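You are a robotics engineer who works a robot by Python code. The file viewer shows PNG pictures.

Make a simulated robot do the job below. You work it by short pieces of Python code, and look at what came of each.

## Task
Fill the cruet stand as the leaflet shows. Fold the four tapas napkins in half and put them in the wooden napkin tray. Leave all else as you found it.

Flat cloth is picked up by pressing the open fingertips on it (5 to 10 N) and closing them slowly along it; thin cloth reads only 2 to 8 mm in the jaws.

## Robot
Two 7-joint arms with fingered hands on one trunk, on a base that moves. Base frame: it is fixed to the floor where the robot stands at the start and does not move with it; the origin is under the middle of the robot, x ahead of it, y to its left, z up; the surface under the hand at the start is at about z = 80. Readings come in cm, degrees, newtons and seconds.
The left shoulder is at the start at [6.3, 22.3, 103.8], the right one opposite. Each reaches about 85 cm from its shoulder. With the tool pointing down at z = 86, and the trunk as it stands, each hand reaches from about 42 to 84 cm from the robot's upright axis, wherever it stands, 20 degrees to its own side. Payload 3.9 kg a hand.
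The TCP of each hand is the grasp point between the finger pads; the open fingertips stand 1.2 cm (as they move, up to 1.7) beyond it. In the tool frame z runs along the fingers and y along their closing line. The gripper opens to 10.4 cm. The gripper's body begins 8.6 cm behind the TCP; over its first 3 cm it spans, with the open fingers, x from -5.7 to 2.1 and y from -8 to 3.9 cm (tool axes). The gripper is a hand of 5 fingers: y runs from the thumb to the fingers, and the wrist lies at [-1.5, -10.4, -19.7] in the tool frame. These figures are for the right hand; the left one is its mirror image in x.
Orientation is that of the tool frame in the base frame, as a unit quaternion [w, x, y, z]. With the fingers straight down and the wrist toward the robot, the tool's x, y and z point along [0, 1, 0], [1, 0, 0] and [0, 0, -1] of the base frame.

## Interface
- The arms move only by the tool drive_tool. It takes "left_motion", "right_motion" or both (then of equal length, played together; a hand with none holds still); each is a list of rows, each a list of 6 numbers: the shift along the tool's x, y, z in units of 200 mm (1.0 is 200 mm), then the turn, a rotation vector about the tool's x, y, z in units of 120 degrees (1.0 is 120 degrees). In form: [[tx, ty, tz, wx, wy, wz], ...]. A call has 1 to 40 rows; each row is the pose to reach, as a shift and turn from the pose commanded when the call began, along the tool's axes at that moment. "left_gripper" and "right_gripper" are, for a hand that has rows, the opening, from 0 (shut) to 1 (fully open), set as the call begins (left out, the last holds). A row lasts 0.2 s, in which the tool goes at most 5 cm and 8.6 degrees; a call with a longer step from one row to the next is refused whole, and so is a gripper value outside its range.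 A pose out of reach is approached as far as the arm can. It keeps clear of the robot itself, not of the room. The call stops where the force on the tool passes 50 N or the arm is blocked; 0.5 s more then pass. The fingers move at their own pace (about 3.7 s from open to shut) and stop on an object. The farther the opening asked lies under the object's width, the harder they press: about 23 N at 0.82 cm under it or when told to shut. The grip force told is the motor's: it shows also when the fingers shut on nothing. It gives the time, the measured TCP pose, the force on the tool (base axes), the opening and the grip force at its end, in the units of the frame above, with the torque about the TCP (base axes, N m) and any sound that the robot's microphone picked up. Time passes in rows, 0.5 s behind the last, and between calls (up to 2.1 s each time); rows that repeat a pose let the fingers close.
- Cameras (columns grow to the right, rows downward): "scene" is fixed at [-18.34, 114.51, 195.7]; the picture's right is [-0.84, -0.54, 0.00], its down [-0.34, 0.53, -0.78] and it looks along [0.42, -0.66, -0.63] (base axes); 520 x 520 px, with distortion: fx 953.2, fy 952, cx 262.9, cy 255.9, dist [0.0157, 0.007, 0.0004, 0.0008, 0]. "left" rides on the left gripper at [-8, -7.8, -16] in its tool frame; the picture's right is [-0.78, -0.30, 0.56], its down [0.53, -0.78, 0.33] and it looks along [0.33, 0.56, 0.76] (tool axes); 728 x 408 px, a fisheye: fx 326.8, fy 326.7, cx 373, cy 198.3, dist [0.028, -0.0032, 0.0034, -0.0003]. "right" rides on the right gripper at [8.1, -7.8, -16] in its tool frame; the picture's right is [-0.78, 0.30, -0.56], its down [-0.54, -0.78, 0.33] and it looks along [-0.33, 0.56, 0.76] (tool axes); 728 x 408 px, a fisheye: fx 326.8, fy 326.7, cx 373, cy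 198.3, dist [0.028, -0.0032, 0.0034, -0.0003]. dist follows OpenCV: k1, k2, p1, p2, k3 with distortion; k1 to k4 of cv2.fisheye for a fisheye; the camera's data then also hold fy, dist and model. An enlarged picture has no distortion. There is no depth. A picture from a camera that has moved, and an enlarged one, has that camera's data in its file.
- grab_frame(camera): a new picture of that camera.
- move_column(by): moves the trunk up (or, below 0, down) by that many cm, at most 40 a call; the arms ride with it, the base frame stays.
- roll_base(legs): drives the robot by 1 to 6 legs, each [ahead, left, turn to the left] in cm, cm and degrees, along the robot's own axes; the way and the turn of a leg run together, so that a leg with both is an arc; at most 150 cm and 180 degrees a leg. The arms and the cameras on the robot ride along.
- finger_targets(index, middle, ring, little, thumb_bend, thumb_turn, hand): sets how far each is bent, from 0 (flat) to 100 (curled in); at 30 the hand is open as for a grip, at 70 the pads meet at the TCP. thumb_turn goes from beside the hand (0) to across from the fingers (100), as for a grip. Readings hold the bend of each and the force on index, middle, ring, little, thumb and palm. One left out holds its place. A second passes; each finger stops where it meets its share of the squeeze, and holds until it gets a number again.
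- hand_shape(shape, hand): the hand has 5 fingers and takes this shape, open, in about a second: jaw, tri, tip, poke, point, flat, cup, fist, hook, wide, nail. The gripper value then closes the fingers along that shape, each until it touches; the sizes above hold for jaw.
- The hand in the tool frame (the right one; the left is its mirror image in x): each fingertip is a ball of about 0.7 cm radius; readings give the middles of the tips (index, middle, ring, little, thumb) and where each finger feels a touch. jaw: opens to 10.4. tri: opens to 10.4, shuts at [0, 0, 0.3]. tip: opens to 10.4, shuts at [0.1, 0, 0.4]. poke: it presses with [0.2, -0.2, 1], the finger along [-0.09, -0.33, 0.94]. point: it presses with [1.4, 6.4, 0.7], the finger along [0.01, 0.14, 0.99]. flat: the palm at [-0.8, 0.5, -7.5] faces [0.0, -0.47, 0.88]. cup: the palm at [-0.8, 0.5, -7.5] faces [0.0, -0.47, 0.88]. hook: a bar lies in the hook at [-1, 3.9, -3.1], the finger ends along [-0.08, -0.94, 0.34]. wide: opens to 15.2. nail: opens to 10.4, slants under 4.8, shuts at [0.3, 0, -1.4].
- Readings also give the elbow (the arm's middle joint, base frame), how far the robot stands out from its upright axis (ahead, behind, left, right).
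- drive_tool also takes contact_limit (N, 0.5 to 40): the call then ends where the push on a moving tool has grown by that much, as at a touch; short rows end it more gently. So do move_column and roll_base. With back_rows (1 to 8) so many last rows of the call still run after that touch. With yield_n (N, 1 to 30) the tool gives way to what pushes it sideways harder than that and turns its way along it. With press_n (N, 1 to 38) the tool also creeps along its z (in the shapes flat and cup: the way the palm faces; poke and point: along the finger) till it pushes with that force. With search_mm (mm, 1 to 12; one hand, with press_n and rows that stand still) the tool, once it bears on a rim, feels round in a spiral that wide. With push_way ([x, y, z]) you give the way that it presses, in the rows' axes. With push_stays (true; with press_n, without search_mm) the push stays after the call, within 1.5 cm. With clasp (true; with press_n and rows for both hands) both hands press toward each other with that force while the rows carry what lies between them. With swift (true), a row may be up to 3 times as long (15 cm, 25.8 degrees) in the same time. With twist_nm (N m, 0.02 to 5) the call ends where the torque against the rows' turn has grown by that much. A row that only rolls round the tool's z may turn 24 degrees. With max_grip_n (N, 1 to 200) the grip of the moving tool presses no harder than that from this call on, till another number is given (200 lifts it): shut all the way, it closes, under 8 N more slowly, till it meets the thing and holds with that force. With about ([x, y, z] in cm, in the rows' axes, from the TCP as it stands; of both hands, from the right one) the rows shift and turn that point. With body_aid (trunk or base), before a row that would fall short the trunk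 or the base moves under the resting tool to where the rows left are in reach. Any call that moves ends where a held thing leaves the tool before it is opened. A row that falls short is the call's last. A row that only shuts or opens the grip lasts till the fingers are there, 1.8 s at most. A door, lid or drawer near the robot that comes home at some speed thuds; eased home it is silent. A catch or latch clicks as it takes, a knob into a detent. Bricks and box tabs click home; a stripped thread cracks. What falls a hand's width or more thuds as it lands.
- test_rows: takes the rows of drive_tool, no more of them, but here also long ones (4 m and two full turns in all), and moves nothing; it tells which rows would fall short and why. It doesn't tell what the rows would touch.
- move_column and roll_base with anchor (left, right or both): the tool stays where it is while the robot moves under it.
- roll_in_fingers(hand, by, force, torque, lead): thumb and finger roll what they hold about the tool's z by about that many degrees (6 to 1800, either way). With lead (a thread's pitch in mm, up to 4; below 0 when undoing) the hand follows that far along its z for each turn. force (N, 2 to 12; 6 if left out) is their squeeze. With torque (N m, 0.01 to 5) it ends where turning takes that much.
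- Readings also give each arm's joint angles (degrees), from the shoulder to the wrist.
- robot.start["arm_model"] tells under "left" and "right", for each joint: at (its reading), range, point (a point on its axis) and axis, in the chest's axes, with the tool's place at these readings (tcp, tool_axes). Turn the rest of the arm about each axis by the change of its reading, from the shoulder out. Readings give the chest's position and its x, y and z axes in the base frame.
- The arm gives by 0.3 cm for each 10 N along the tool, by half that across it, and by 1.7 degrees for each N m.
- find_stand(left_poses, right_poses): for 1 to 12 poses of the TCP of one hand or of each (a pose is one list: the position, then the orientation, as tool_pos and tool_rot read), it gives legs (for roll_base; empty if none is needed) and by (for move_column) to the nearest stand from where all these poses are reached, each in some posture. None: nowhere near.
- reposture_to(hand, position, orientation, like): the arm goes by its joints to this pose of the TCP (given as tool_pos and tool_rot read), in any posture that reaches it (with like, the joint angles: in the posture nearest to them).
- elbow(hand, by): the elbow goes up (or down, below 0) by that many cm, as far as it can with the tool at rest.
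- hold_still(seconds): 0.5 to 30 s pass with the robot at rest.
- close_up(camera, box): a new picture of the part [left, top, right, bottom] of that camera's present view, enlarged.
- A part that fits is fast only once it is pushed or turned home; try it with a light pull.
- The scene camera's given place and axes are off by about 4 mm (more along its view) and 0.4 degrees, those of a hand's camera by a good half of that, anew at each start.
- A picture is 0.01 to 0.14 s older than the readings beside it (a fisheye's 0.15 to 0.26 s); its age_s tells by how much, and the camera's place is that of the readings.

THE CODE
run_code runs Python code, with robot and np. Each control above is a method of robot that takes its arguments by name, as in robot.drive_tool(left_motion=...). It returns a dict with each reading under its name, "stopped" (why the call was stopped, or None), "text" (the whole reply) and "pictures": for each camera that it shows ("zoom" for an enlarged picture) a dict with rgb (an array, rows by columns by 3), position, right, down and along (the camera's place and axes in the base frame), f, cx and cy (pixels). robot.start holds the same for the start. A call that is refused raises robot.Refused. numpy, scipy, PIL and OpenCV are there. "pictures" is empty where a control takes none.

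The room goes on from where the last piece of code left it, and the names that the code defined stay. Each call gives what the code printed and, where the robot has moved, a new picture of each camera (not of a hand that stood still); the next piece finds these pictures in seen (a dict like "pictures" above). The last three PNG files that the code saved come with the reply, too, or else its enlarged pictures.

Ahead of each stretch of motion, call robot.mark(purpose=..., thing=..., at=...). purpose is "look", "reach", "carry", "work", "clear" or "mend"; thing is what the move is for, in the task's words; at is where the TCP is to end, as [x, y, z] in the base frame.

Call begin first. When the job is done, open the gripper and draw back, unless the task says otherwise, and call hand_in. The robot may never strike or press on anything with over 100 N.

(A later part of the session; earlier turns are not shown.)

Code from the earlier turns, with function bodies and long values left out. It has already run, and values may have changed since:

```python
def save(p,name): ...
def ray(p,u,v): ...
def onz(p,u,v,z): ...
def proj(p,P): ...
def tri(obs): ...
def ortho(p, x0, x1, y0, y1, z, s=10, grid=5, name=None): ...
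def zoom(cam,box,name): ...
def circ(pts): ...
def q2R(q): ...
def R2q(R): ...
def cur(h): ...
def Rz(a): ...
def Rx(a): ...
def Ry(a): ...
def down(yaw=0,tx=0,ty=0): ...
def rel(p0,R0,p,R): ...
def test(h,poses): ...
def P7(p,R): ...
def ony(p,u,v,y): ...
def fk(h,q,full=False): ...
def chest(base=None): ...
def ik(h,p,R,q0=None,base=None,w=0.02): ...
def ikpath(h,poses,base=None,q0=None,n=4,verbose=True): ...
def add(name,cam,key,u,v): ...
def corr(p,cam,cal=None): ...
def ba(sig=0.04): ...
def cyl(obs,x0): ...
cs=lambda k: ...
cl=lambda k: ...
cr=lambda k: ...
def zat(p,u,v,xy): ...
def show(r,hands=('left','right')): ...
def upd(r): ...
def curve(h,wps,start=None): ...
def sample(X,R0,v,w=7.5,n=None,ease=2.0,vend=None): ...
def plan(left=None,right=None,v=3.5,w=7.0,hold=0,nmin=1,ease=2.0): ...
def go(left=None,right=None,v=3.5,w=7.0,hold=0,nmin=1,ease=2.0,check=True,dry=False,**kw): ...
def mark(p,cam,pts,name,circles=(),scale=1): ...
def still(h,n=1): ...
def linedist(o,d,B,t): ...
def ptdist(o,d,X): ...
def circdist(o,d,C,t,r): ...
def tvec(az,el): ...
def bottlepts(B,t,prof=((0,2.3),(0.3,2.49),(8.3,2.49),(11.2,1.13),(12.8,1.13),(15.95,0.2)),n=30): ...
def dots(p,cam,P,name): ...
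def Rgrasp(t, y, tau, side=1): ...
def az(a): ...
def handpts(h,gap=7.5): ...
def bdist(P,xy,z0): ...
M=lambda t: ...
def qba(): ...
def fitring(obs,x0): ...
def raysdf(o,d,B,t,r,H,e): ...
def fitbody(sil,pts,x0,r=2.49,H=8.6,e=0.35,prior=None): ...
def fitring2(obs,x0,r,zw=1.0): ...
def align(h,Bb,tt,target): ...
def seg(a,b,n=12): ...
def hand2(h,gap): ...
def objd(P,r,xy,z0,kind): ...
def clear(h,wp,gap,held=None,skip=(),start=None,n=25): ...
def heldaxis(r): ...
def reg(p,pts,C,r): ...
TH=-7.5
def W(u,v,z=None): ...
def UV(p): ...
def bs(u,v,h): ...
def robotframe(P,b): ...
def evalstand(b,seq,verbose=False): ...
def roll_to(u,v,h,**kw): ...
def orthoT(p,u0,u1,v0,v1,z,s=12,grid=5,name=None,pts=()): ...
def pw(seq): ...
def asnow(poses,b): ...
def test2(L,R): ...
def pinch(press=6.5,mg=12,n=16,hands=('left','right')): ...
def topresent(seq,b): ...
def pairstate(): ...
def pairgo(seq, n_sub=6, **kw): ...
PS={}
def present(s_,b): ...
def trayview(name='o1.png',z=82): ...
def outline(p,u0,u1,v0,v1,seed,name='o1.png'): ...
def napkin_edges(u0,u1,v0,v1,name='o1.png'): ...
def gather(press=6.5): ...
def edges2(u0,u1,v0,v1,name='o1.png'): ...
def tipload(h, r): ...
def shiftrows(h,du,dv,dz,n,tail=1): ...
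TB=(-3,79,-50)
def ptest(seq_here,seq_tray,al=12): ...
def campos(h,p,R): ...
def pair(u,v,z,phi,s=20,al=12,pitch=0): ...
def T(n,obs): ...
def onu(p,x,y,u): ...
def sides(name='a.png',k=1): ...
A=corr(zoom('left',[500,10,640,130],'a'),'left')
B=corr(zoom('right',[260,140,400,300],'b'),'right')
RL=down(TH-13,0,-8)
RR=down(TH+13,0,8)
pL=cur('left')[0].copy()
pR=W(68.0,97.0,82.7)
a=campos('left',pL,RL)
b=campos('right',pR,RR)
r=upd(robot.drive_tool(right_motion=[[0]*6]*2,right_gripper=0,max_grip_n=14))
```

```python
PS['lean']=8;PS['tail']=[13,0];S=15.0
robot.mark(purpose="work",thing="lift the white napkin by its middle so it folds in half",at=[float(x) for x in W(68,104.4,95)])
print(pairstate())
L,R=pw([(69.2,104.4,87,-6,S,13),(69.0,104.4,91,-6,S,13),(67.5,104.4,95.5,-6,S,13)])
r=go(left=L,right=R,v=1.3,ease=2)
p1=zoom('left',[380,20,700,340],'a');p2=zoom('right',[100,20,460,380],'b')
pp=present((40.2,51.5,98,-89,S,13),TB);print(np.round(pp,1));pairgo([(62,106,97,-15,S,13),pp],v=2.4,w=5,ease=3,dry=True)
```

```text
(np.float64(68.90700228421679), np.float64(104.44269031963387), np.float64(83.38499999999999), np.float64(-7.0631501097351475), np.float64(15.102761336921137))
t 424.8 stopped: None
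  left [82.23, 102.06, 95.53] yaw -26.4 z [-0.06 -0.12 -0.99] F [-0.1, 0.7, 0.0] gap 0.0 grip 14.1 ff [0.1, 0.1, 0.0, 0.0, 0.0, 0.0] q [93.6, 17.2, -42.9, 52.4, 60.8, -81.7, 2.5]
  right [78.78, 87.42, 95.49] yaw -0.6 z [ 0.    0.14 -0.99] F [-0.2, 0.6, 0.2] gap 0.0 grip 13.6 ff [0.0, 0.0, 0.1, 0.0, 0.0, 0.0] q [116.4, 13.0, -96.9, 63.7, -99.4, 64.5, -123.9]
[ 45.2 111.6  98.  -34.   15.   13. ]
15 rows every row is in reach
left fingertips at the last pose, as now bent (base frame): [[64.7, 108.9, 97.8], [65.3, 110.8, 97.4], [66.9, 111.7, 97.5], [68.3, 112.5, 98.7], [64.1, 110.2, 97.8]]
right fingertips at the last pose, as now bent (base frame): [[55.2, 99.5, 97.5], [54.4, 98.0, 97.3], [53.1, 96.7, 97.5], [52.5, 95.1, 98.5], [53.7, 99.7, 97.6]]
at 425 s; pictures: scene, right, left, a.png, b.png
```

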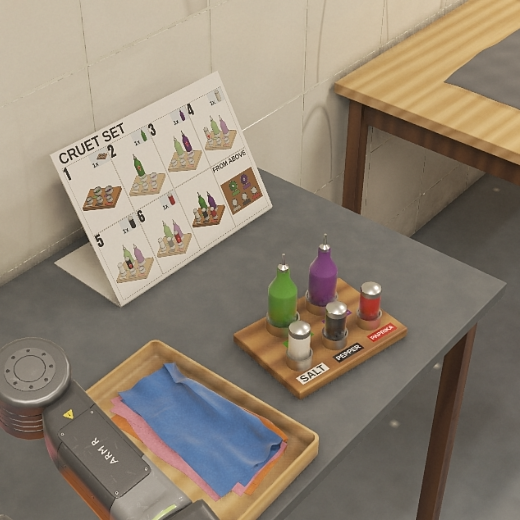

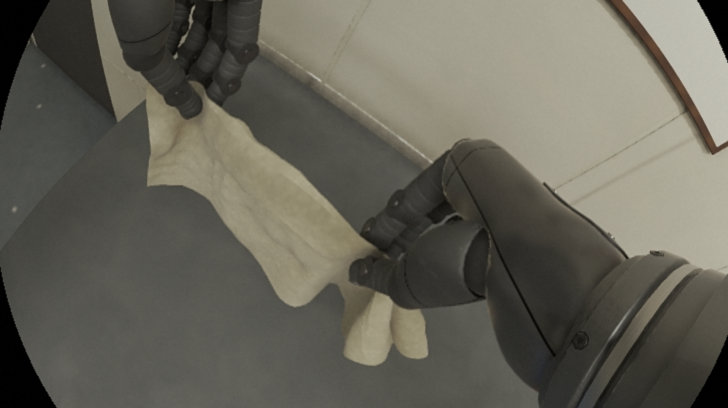

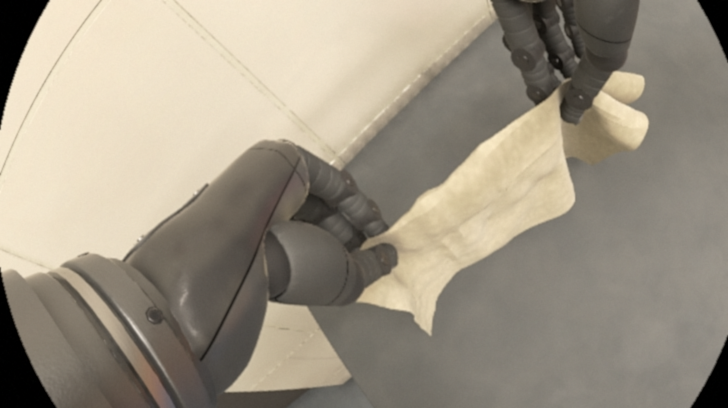

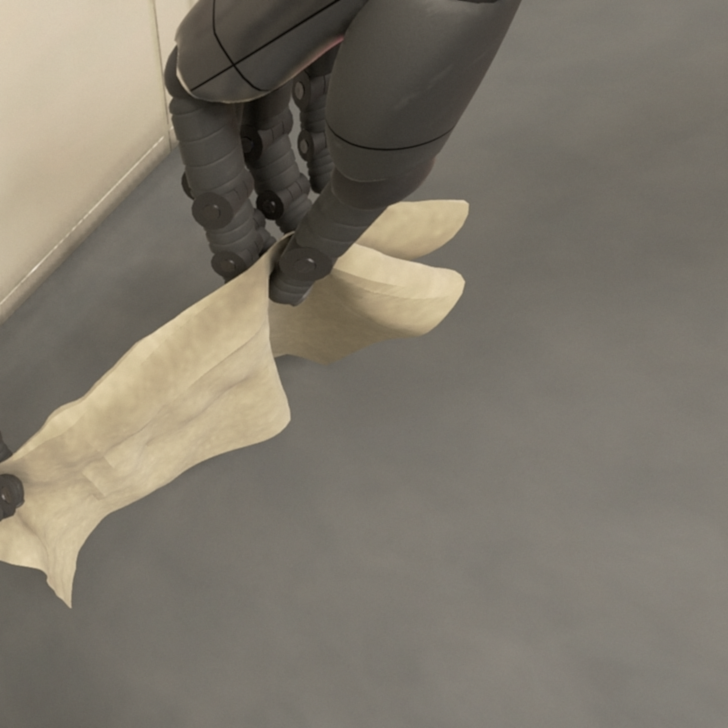

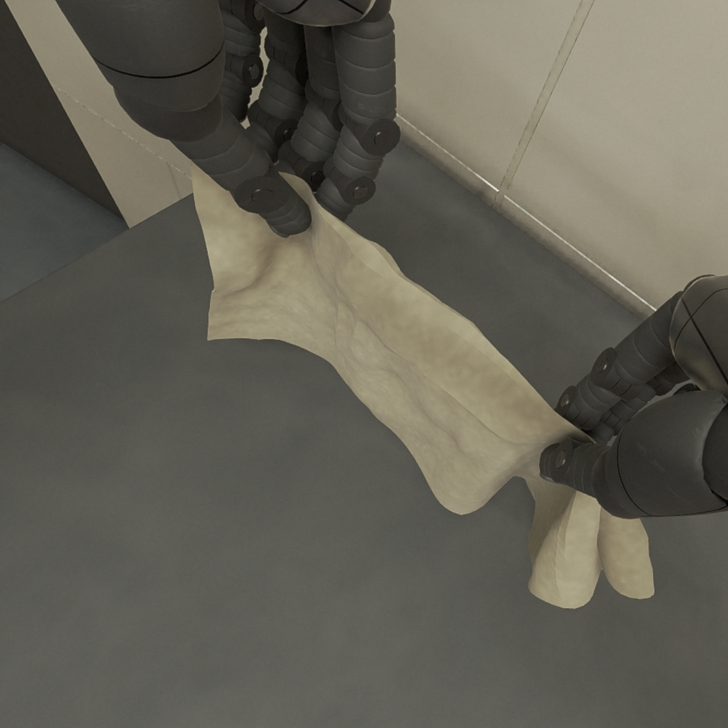

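```python
robot.mark(purpose="carry",thing="white napkin to the napkin tray",at=[float(x) for x in W(40.2,52,98.5)])
pp=present((40.2,52.3,98.5,-89,S,13),TB)
r=pairgo([(61,106.5,97.5,-15,S,13),pp],v=2.4,w=5,ease=3)
r=roll_to(*TB)
print(pairstate())
p1=zoom('left',[380,20,700,340],'a');p2=zoom('right',[100,20,460,380],'b');p=zoom('scene',[30,340,210,520],'c')
```

```text
t 429.5 stopped: None
  left [63.82, 111.01, 98.5] yaw -54.4 z [-0.11 -0.09 -0.99] F [-0.1, 0.4, 0.3] gap 0.0 grip 14.0 ff [0.0, 0.1, 0.1, 0.0, 0.0, 0.0] q [80.3, 41.4, -29.9, 91.9, 87.7, -100.2, -7.0]
  right [53.81, 99.67, 98.4] yaw -28.6 z [ 0.07  0.12 -0.99] F [0.1, 0.3, 0.4] gap 0.0 grip 14.0 ff [0.1, 0.1, 0.1, 0.0, 0.1, 0.1] q [132.6, -1.8, -93.7, 98.5, -93.1, 96.6, -53.6]
base [7.58, 78.25, -57.2] uv [-2.7  78.57] -49.7
t 432.7 stopped: None
  left [54.38, 45.51, 98.49] yaw -109.3 z [-0.13  0.04 -0.99] F [0.3, 0.1, 0.0] gap 0.0 grip 14.1 ff [0.0, 0.1, 0.0, 0.0, 0.0, 0.0] q [80.3, 41.4, -29.9, 91.8, 87.7, -100.2, -6.9]
  right [39.36, 47.18, 98.44] yaw -83.5 z [ 0.14  0.01 -0.99] F [0.7, 0.2, 0.1] gap 0.0 grip 13.9 ff [0.0, 0.0, 0.1, 0.0, 0.0, 0.0] q [132.8, -2.0, -93.8, 98.5, -93.3, 96.7, -53.5]
(np.float64(40.41978427415221), np.float64(52.06627472972306), np.float64(98.465), np.float64(-88.84437850363086), np.float64(15.11263709615235))
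at 433 s; pictures: scene, right, left, a.png, b.png, c.png
```

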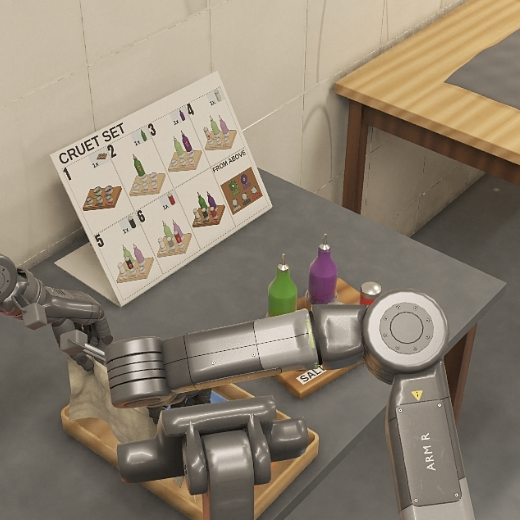

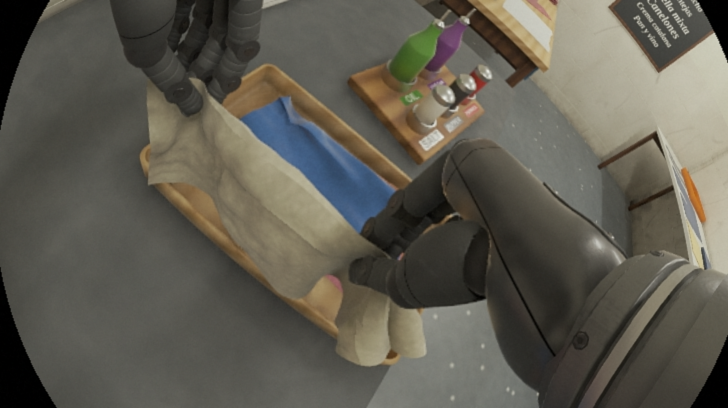

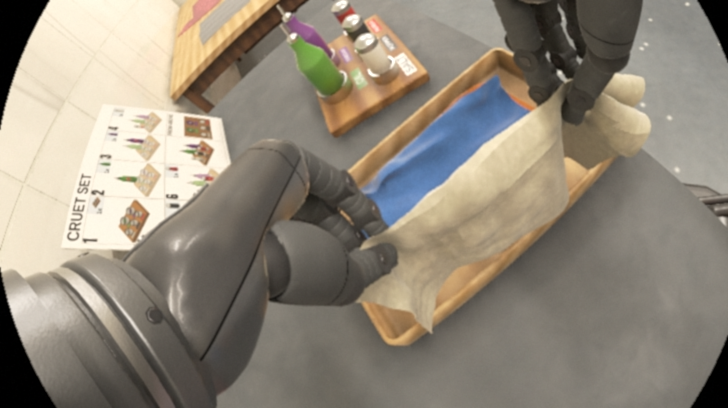

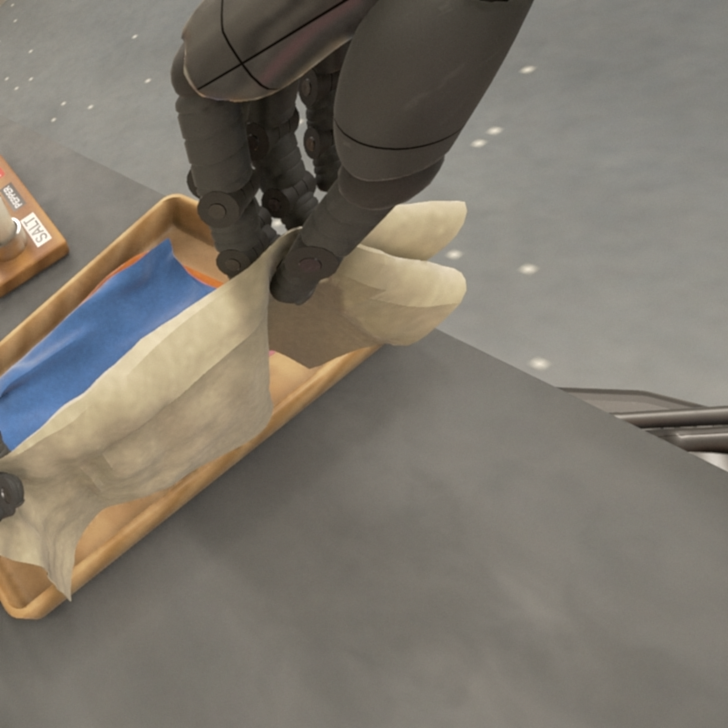

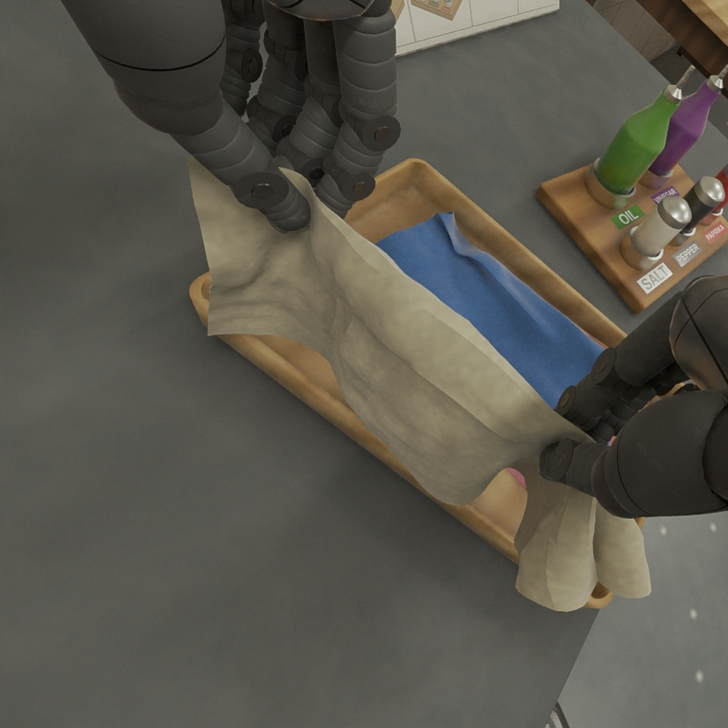

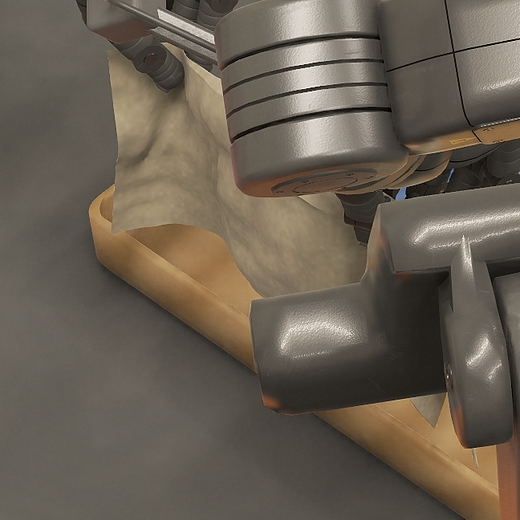

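```python
print(pairstate())
import inspect
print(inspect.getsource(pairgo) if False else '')
r=robot.grab_frame(camera='scene')
from PIL import Image
Image.fromarray(r['pictures']['scene']['rgb']).resize((1040,1040)).save('sc.png')
r=robot.grab_frame(camera='left'); Image.fromarray(r['pictures']['left']['rgb']).save('l.png')
r=robot.grab_frame(camera='right'); Image.fromarray(r['pictures']['right']['rgb']).save('r.png')
print(PS,S)
```

```text
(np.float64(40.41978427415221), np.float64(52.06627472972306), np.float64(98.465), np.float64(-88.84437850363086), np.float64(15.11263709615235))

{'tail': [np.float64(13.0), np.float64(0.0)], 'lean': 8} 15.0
at 434 s; pictures: sc.png, l.png, r.png
```

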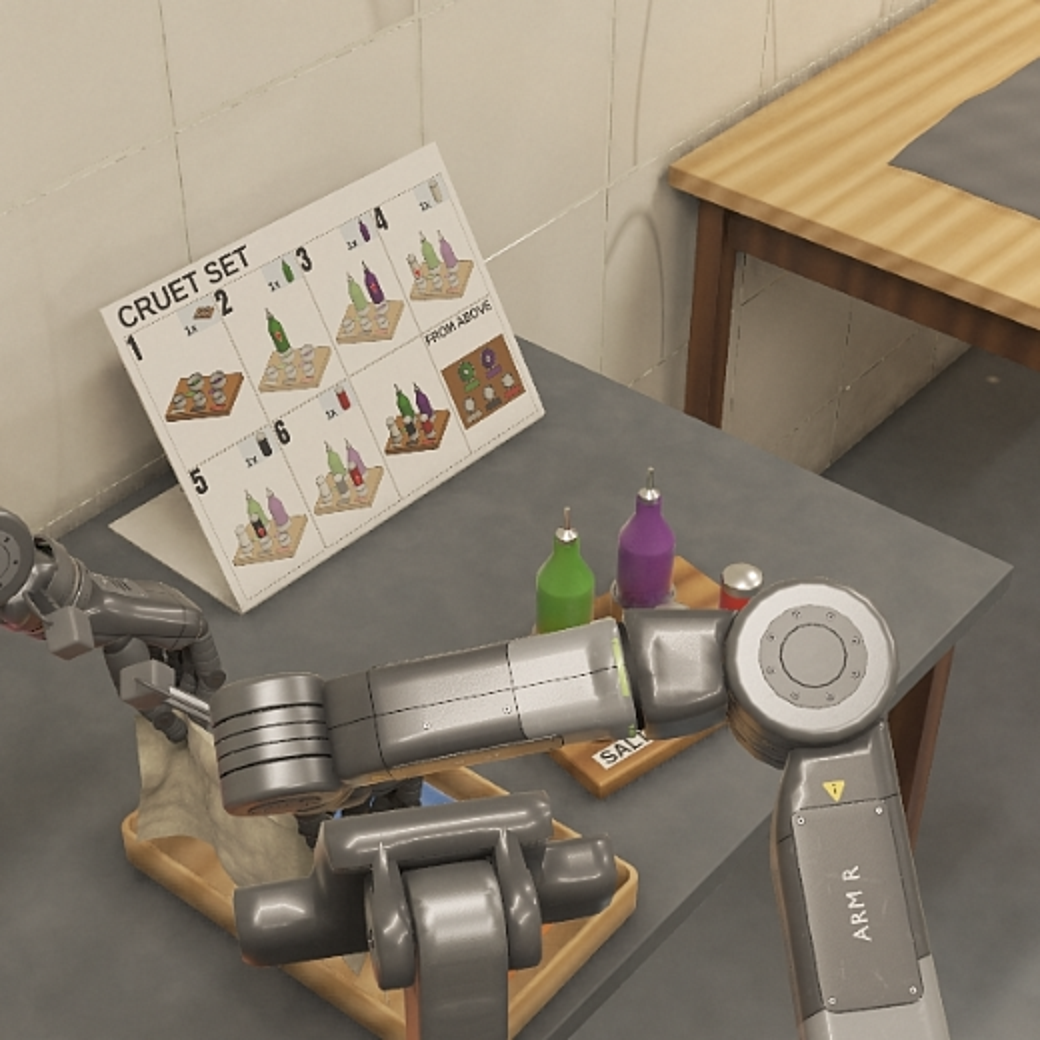

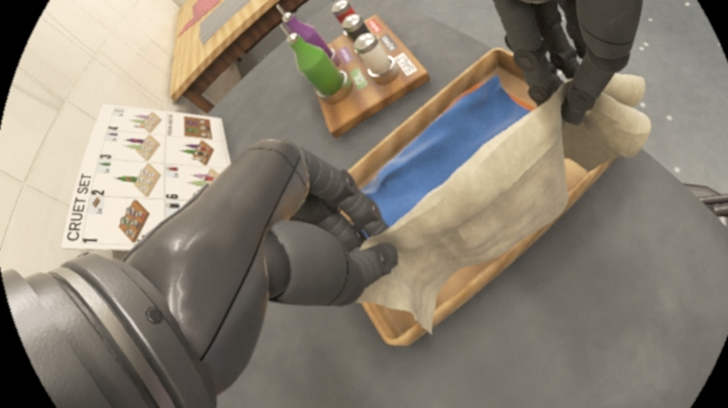

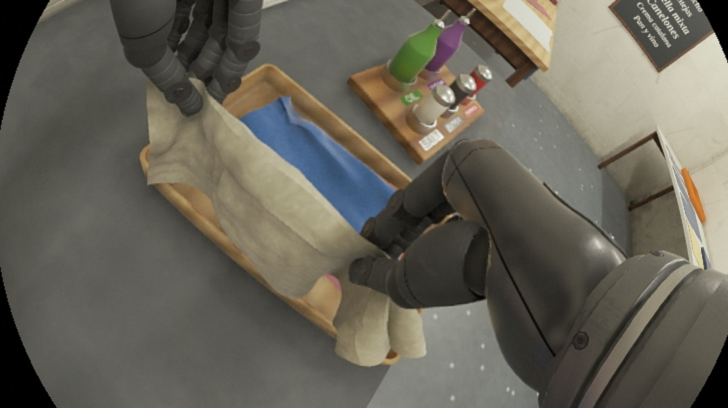

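```python
robot.mark(purpose='carry',thing='white tapas napkin',at=[float(x) for x in W(40.2,43.5,85.6)])
r=pairgo([(40.2,51.8,95,-90,S,13),(40.2,51.6,92.5,-90,S,13),(40.2,49,90,-90,S,13),(40.2,46,87.4,-90,S,13),(40.2,43.5,85.6,-90,S,13)],v=1.5,ease=2)
print(pairstate())
```

```text
t 437.5 stopped: None
  left [52.94, 36.91, 85.61] yaw -110.5 z [-0.13  0.05 -0.99] F [0.0, 0.7, 0.3] gap 0.0 grip 14.1 ff [0.0, 0.1, 0.0, 0.0, 0.0, 0.1] q [71.4, 31.8, -37.0, 81.6, 76.6, -86.1, -16.8]
  right [38.11, 38.84, 85.6] yaw -84.6 z [ 0.14  0.01 -0.99] F [0.5, 0.5, 0.3] gap 0.0 grip 14.0 ff [0.0, 0.0, 0.1, 0.0, 0.0, 0.0] q [115.0, 6.5, -102.9, 102.9, -113.3, 90.9, -52.5]
(np.float64(40.19184778370826), np.float64(43.49317902535092), np.float64(85.60499999999999), np.float64(-89.91489050751771), np.float64(14.955062687932804))
at 438 s; pictures: scene, right, left
```

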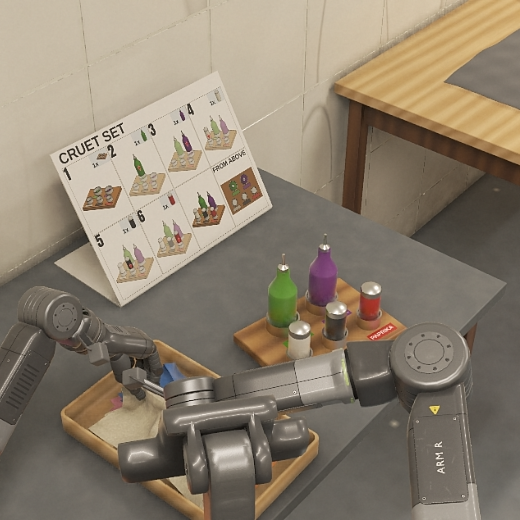

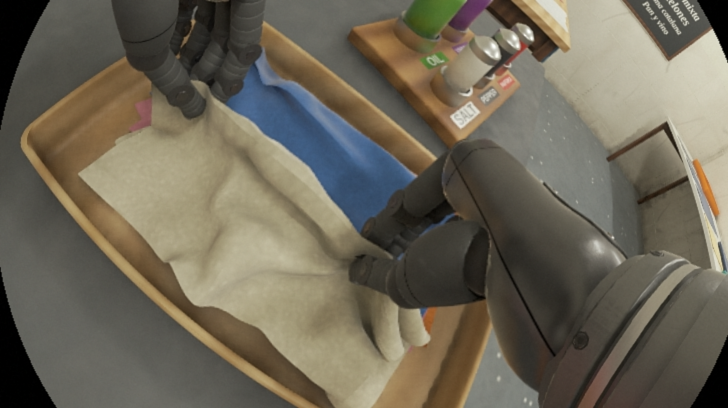

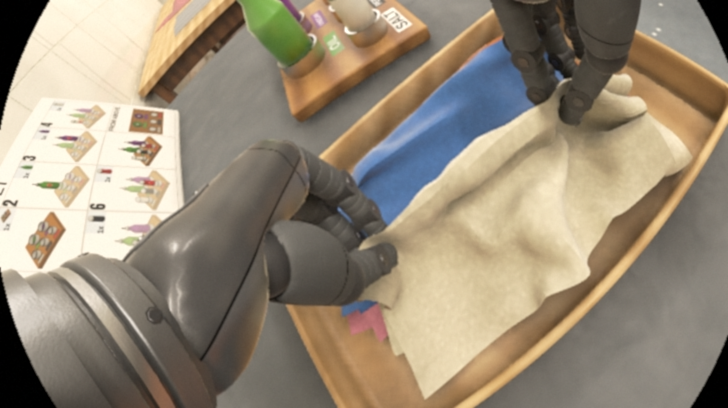

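```python
zoom('right',[40,40,480,408],'zr')
zoom('left',[300,30,728,408],'zl')
trayview(z=81.8)
```

```text
at 438 s; pictures: zr.png, zl.png, o1.png
```

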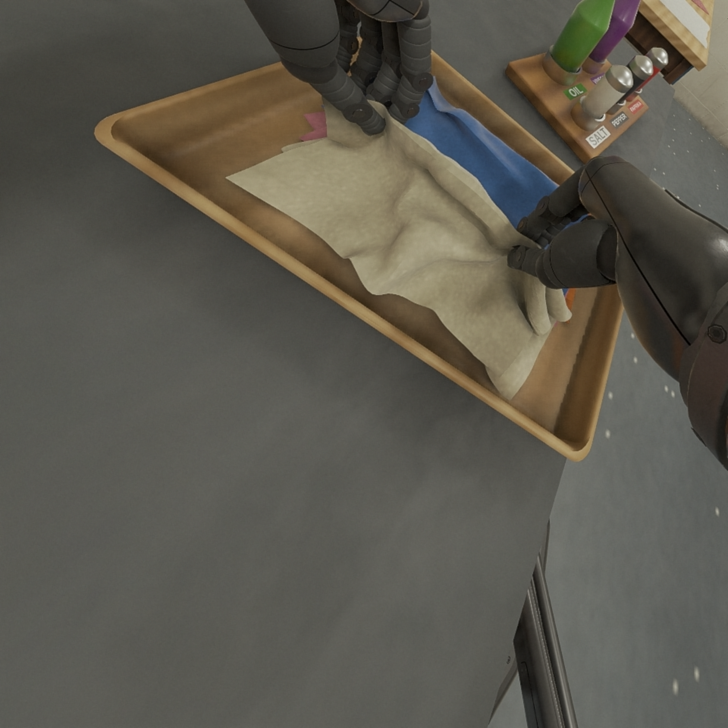

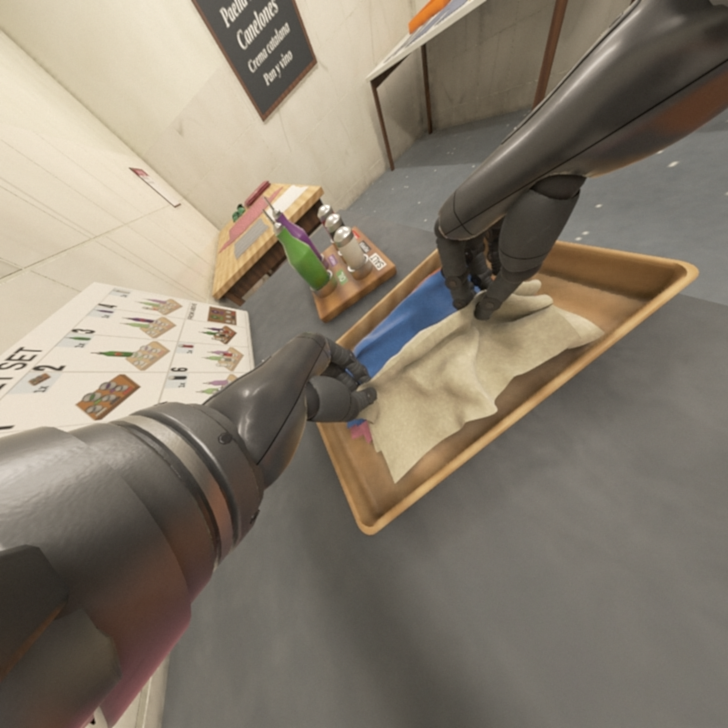

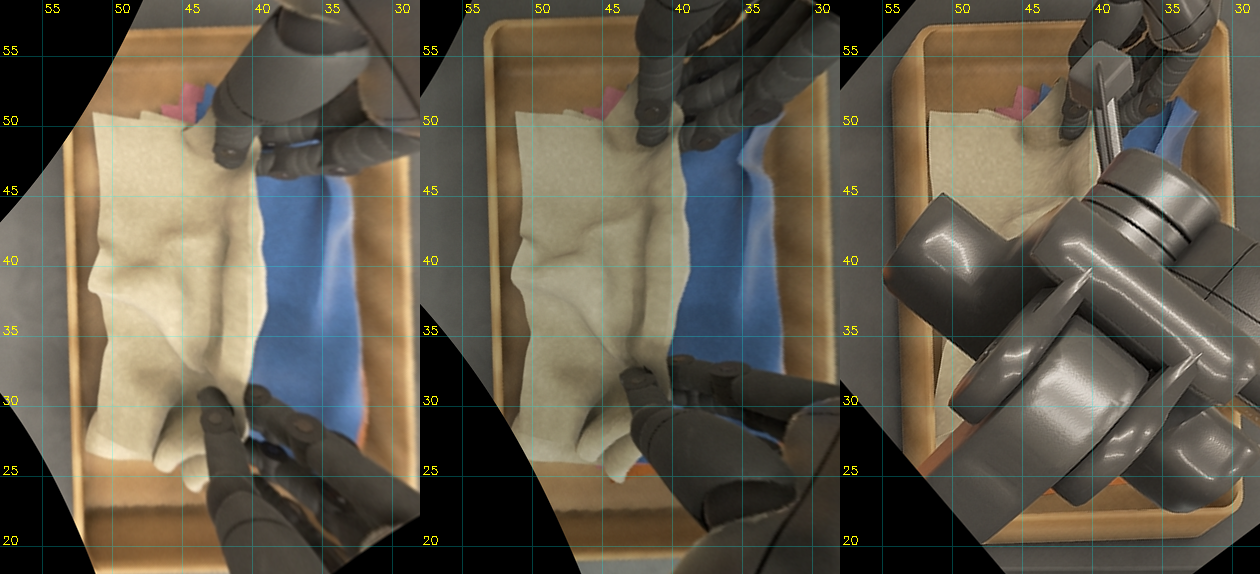

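```python
robot.mark(purpose='carry',thing='white tapas napkin',at=[float(x) for x in W(40.2,39.6,84.4)])
r=pairgo([(40.2,41.5,84.8,-90,S,13),(40.2,39.6,84.4,-90,S,13)],v=1.2,ease=2)
print(pairstate())
trayview(z=81.8)
```

```text
t 439.1 stopped: None
  left [52.47, 33.07, 84.37] yaw -110.5 z [-0.13  0.05 -0.99] F [0.3, 0.4, 0.1] gap 0.0 grip 14.1 ff [0.0, 0.0, 0.0, 0.0, 0.1, 0.1] q [73.9, 26.1, -39.1, 72.9, 74.0, -83.7, -19.8]
  right [37.55, 35.06, 84.39] yaw -84.6 z [ 0.14  0.02 -0.99] F [0.6, 0.6, 0.5] gap 0.0 grip 14.4 ff [0.0, 0.0, 0.0, 0.0, 0.1, 0.0] q [113.7, 10.4, -104.7, 100.8, -115.3, 87.1, -57.1]
(np.float64(40.178558472459144), np.float64(39.648553114523374), np.float64(84.38), np.float64(-90.09715876851578), np.float64(15.05213938282529))
at 439 s; pictures: scene, right, left, o1.png
```

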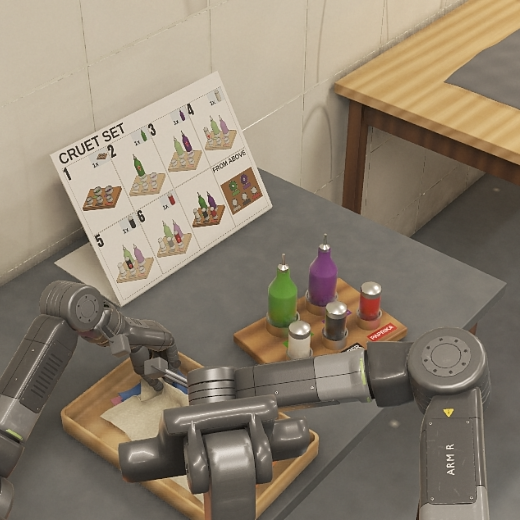

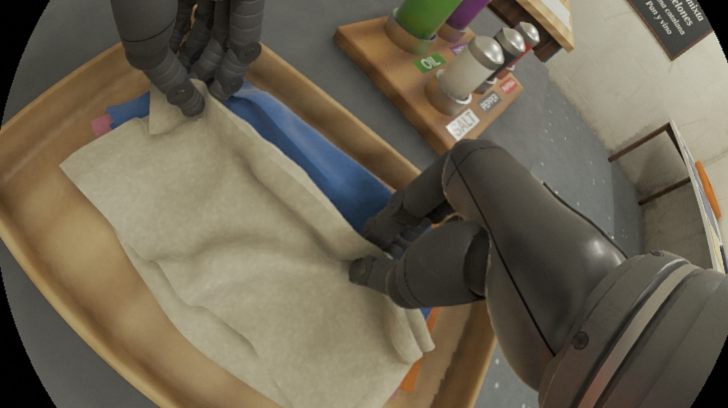

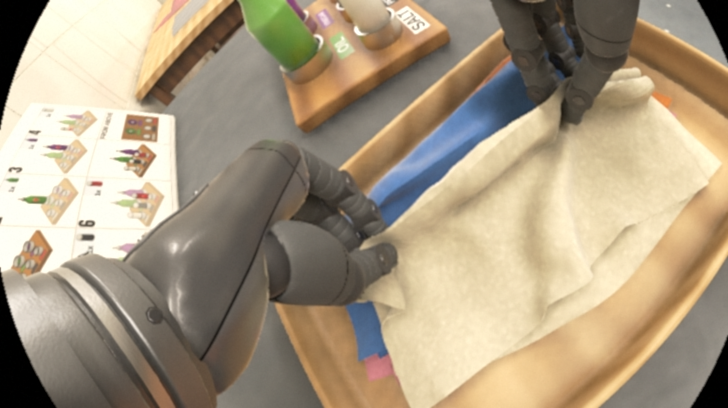

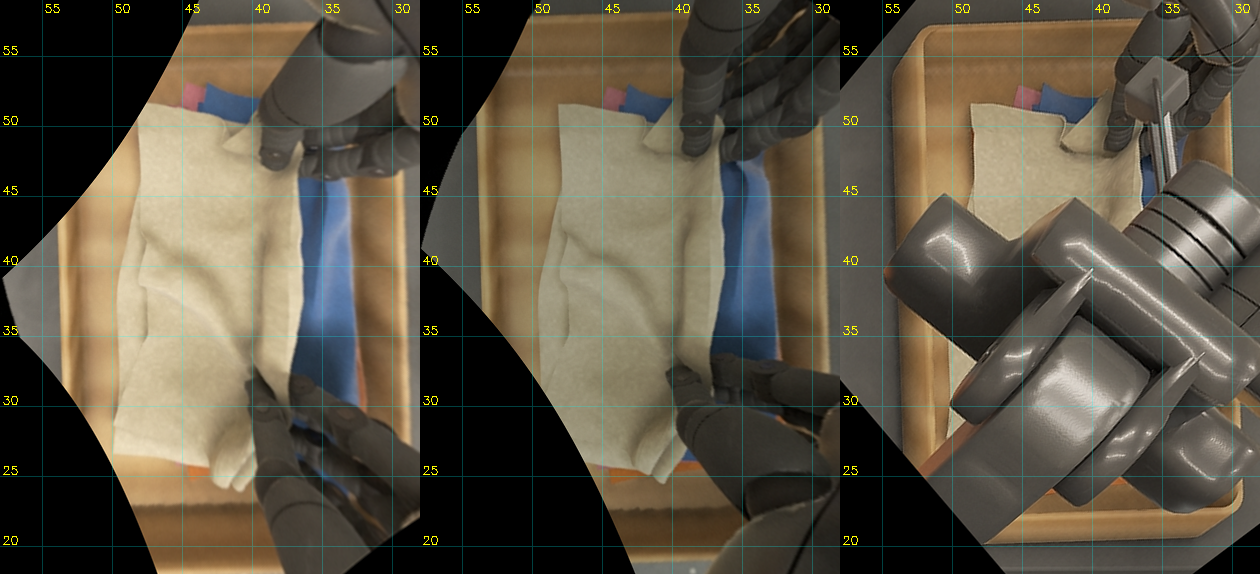

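```python
robot.mark(purpose='clear',thing='white tapas napkin',at=[float(x) for x in W(39.8,36,91)])
r=robot.drive_tool(left_motion=[[0]*6],right_motion=[[0]*6],left_gripper=0.24,right_gripper=0.24); upd(r); show(r)
r=pairgo([(40.1,37.4,85.2,-90,S,13),(40,35.8,87.2,-90,15.5,13),(39.8,36,91,-90,17.5,13)],v=1.3,ease=2)
print(pairstate())
trayview(z=81.8)
```

```text
t 440.3 stopped: None
  left [52.46, 33.08, 84.35] yaw -110.5 z [-0.13  0.05 -0.99] F [0.2, 0.4, 0.2] gap 2.39 grip 0.0 ff [0.1, 0.1, 0.1, 0.1, 0.0, 0.1] q [73.9, 26.2, -39.1, 72.9, 74.0, -83.7, -19.8]
  right [37.56, 35.07, 84.4] yaw -84.6 z [ 0.14  0.02 -0.99] F [0.5, 0.7, 0.6] gap 2.48 grip 0.0 ff [0.0, 0.0, 0.0, 0.0, 0.0, 0.0] q [113.7, 10.4, -104.7, 100.8, -115.2, 87.1, -57.1]
t 442.8 stopped: None
  left [52.84, 29.3, 91.06] yaw -110.5 z [-0.13  0.05 -0.99] F [0.1, 0.3, 0.4] gap 2.39 grip 0.0 ff [0.0, 0.0, 0.0, 0.0, 0.1, 0.0] q [85.7, 19.1, -39.5, 58.9, 73.6, -87.9, -22.1]
  right [35.49, 31.62, 90.98] yaw -84.6 z [ 0.14  0.01 -0.99] F [0.7, 0.3, 0.4] gap 2.48 grip 0.1 ff [0.0, 0.0, 0.1, 0.1, 0.0, 0.1] q [119.8, 16.9, -101.0, 101.2, -110.1, 88.3, -65.4]
(np.float64(39.81133448755157), np.float64(35.964099756844846), np.float64(91.02000000000001), np.float64(-90.11627339493869), np.float64(17.504607964761735))
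at 443 s; pictures: scene, right, left, o1.png
```

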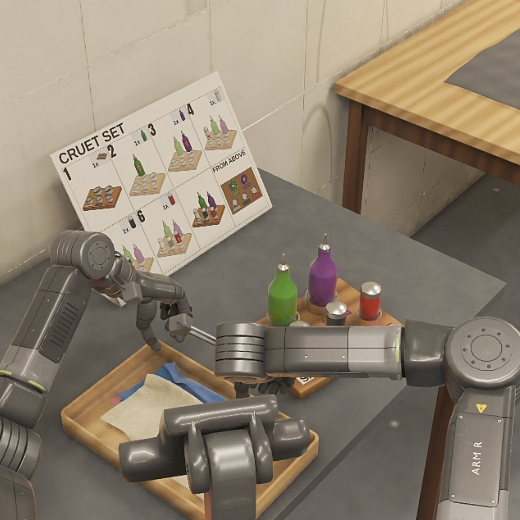

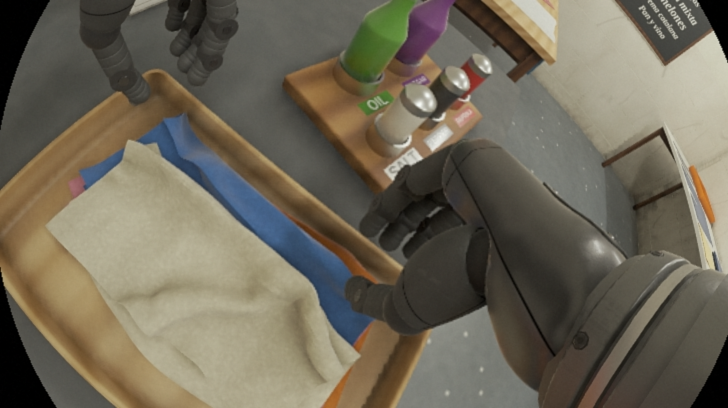

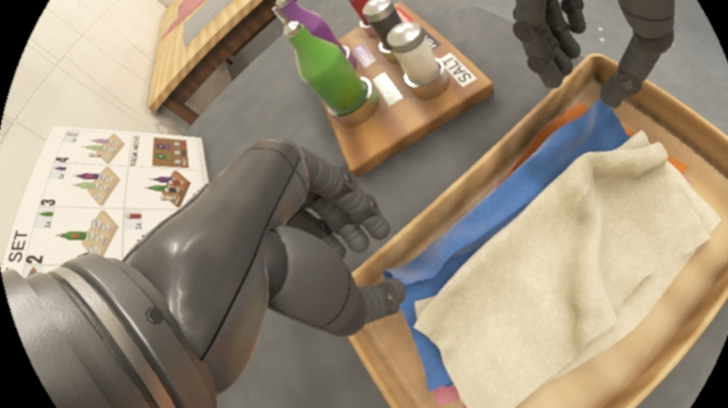

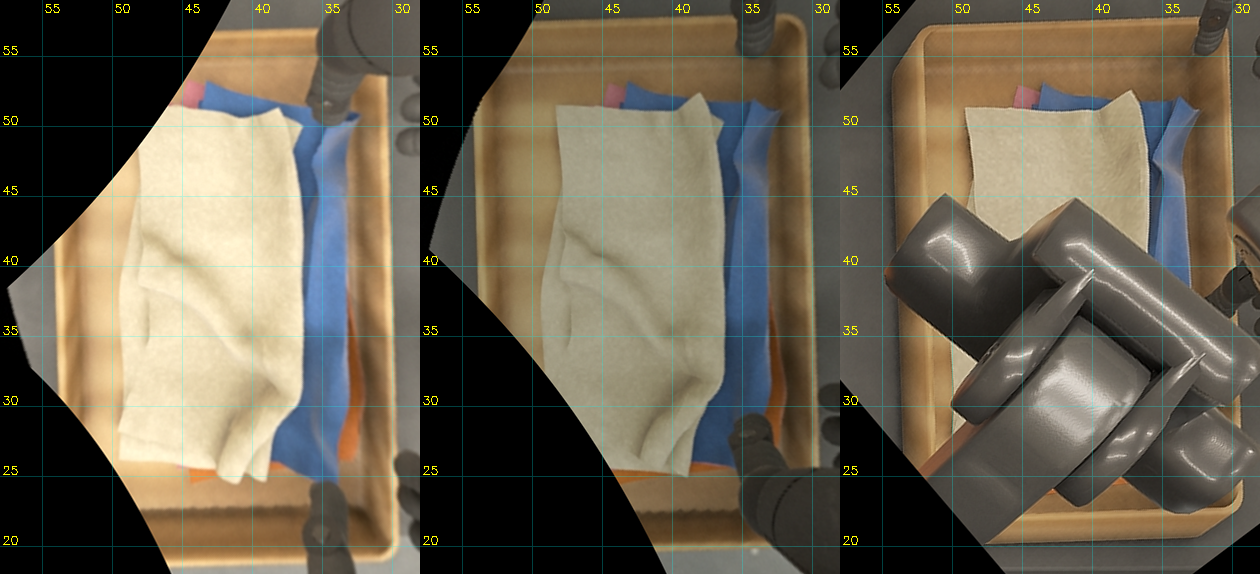

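```python
zoom('left',[560,100,728,268],'zl')
zoom('right',[230,250,388,408],'zr')
zoom('right',[40,100,220,280],'zr2')
```

```text
at 443 s; pictures: zl.png, zr.png, zr2.png
```

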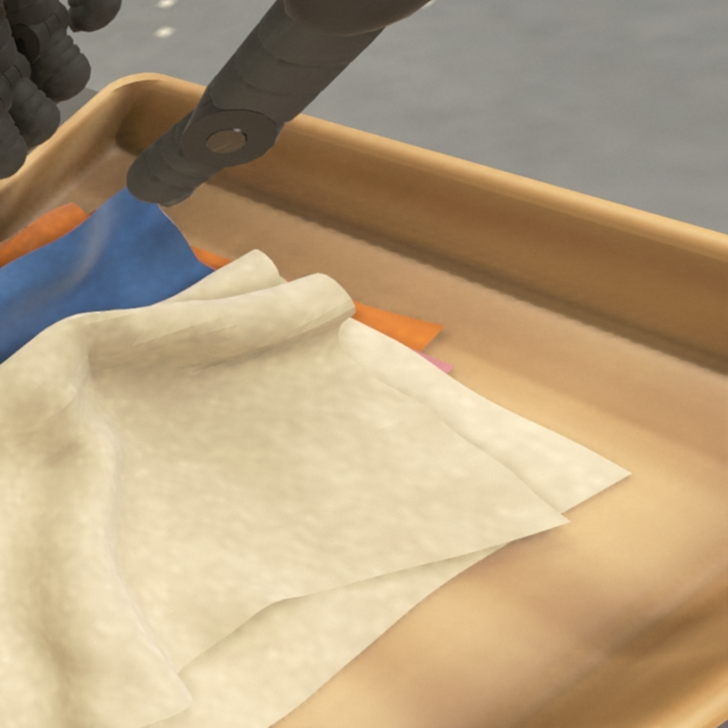

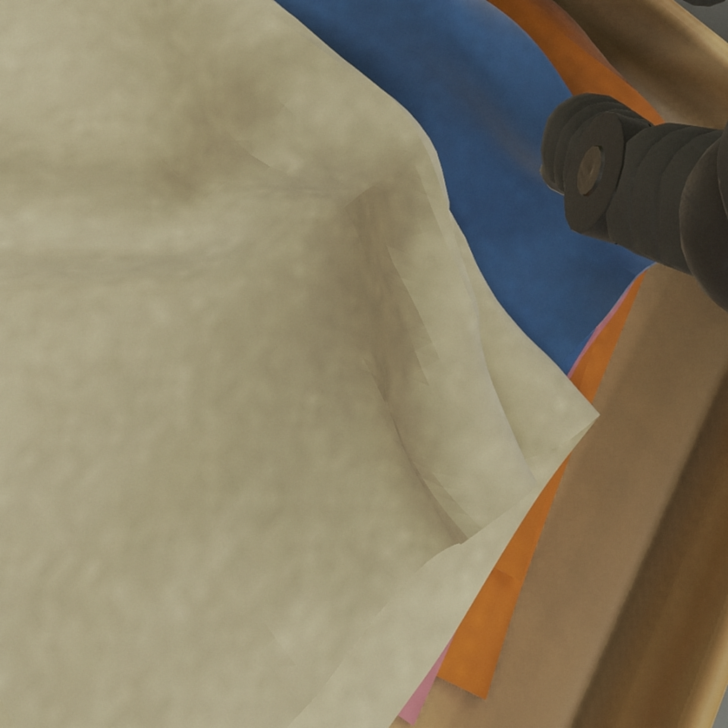

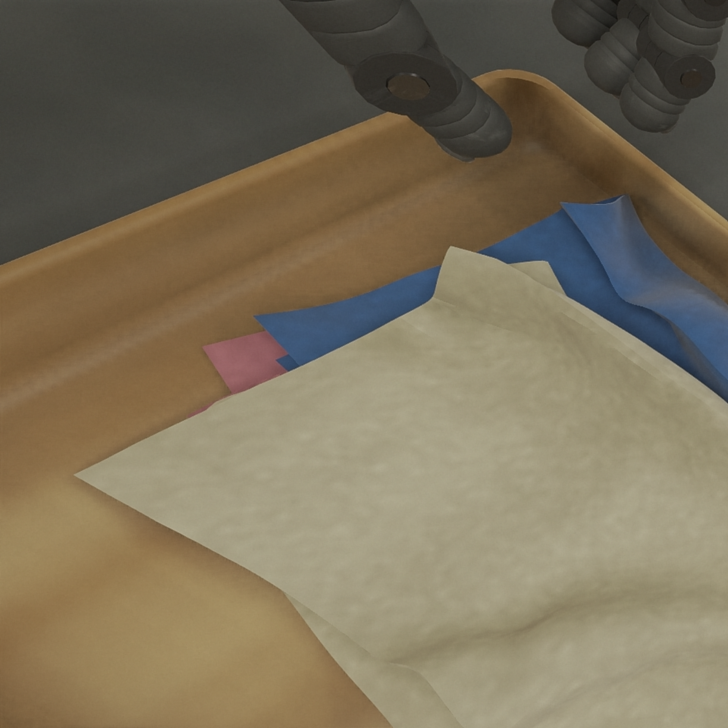

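```python
import inspect
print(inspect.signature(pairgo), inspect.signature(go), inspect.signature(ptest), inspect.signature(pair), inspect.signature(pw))
seq=[(39.5,39,95,-90,20,13),(38,47,101,-85,25,11),(36,54,105,-78,30,8)]
try:
    print(pairgo(seq,v=2.5,ease=2,dry=True))
except Exception as e: print('E',e)
```

```text
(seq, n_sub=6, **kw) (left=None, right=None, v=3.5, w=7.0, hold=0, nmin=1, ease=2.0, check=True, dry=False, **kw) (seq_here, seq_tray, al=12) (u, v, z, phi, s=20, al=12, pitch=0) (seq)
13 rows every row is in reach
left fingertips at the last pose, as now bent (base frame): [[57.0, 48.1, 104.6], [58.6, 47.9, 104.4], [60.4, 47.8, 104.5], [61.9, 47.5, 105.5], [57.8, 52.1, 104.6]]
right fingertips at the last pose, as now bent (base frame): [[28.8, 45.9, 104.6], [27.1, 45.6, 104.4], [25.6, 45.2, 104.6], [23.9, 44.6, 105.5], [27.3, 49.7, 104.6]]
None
at 443 s; pictures: scene
```

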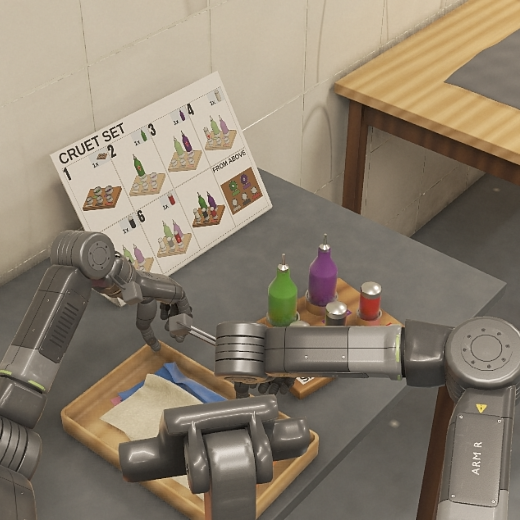

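```python
robot.mark(purpose='clear',thing='wooden napkin tray',at=[float(x) for x in W(36,54,105)])
r=pairgo(seq,v=2.2,ease=2,left_gripper=1.0,right_gripper=1.0)
print(pairstate())
trayview(z=81.8)
```

```text
t 446.2 stopped: None
  left [57.77, 50.03, 104.92] yaw -93.6 z [-0.14  0.01 -0.99] F [0.5, 0.3, 0.3] gap 10.26 grip 0.0 ff [0.1, 0.0, 0.1, 0.1, 0.0, 0.0] q [90.1, 51.0, -33.6, 93.6, 90.7, -101.2, 6.4]
  right [27.7, 47.63, 104.93] yaw -77.4 z [ 0.14  0.03 -0.99] F [0.5, 0.3, 0.2] gap 9.61 grip 0.0 ff [0.1, 0.1, 0.1, 0.0, 0.0, 0.1] q [141.1, 16.8, -84.4, 118.5, -82.9, 100.1, -56.9]
(np.float64(35.995802184704665), np.float64(53.99028940540707), np.float64(104.92500000000001), np.float64(-77.9366813559742), np.float64(30.16562613306742))
at 446 s; pictures: scene, right, left, o1.png
```

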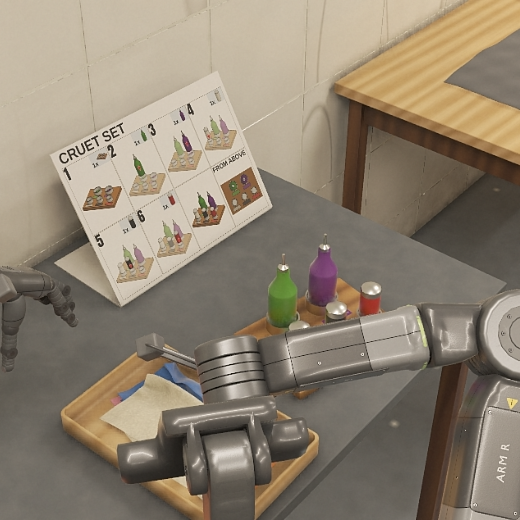

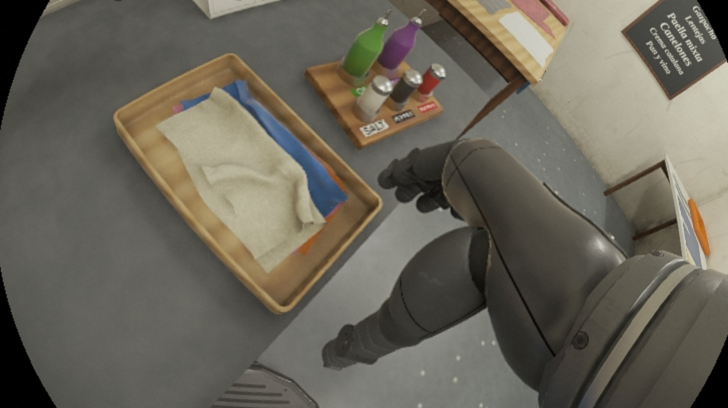

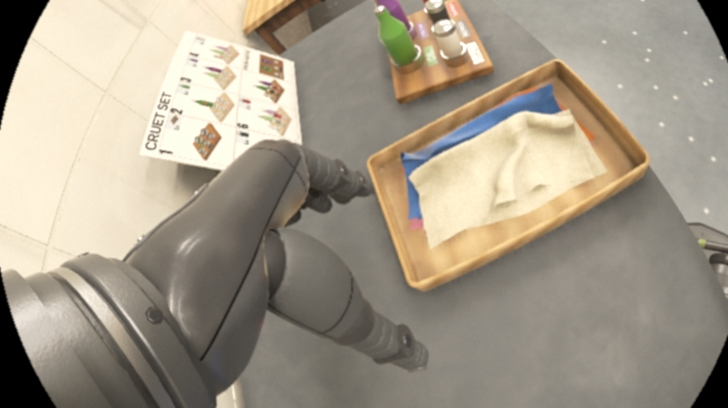

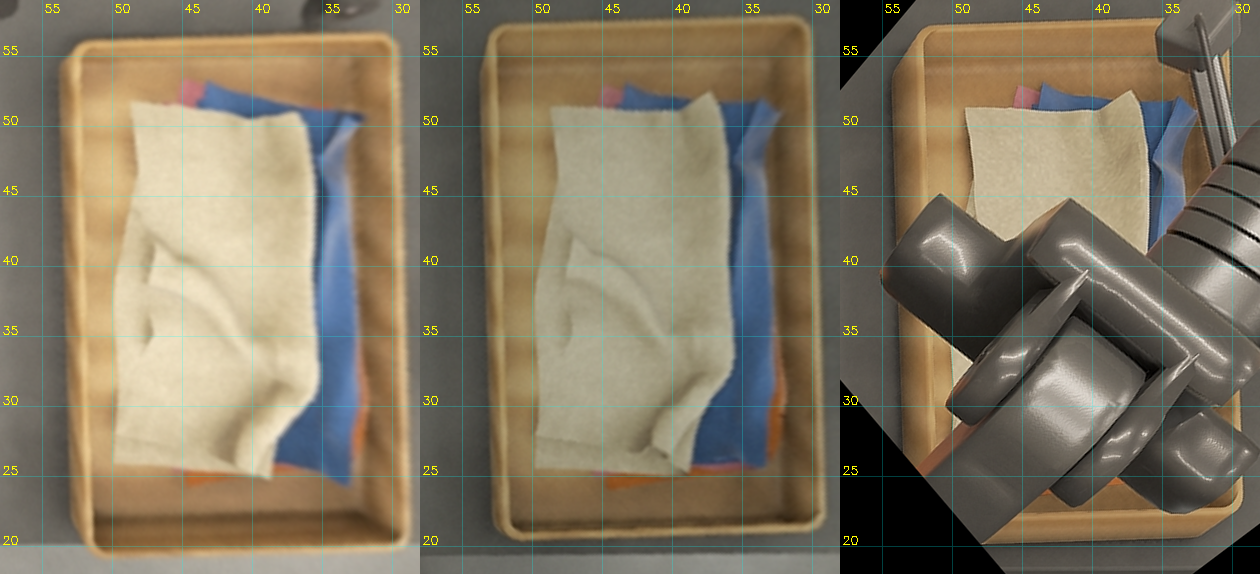

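```python
zoom('right',[295,0,455,160],'z1')
zoom('scene',[150,130,280,260],'z2')
zoom('right',[105,45,390,325],'z3')
```

```text
at 449 s; pictures: z1.png, z2.png, z3.png
```

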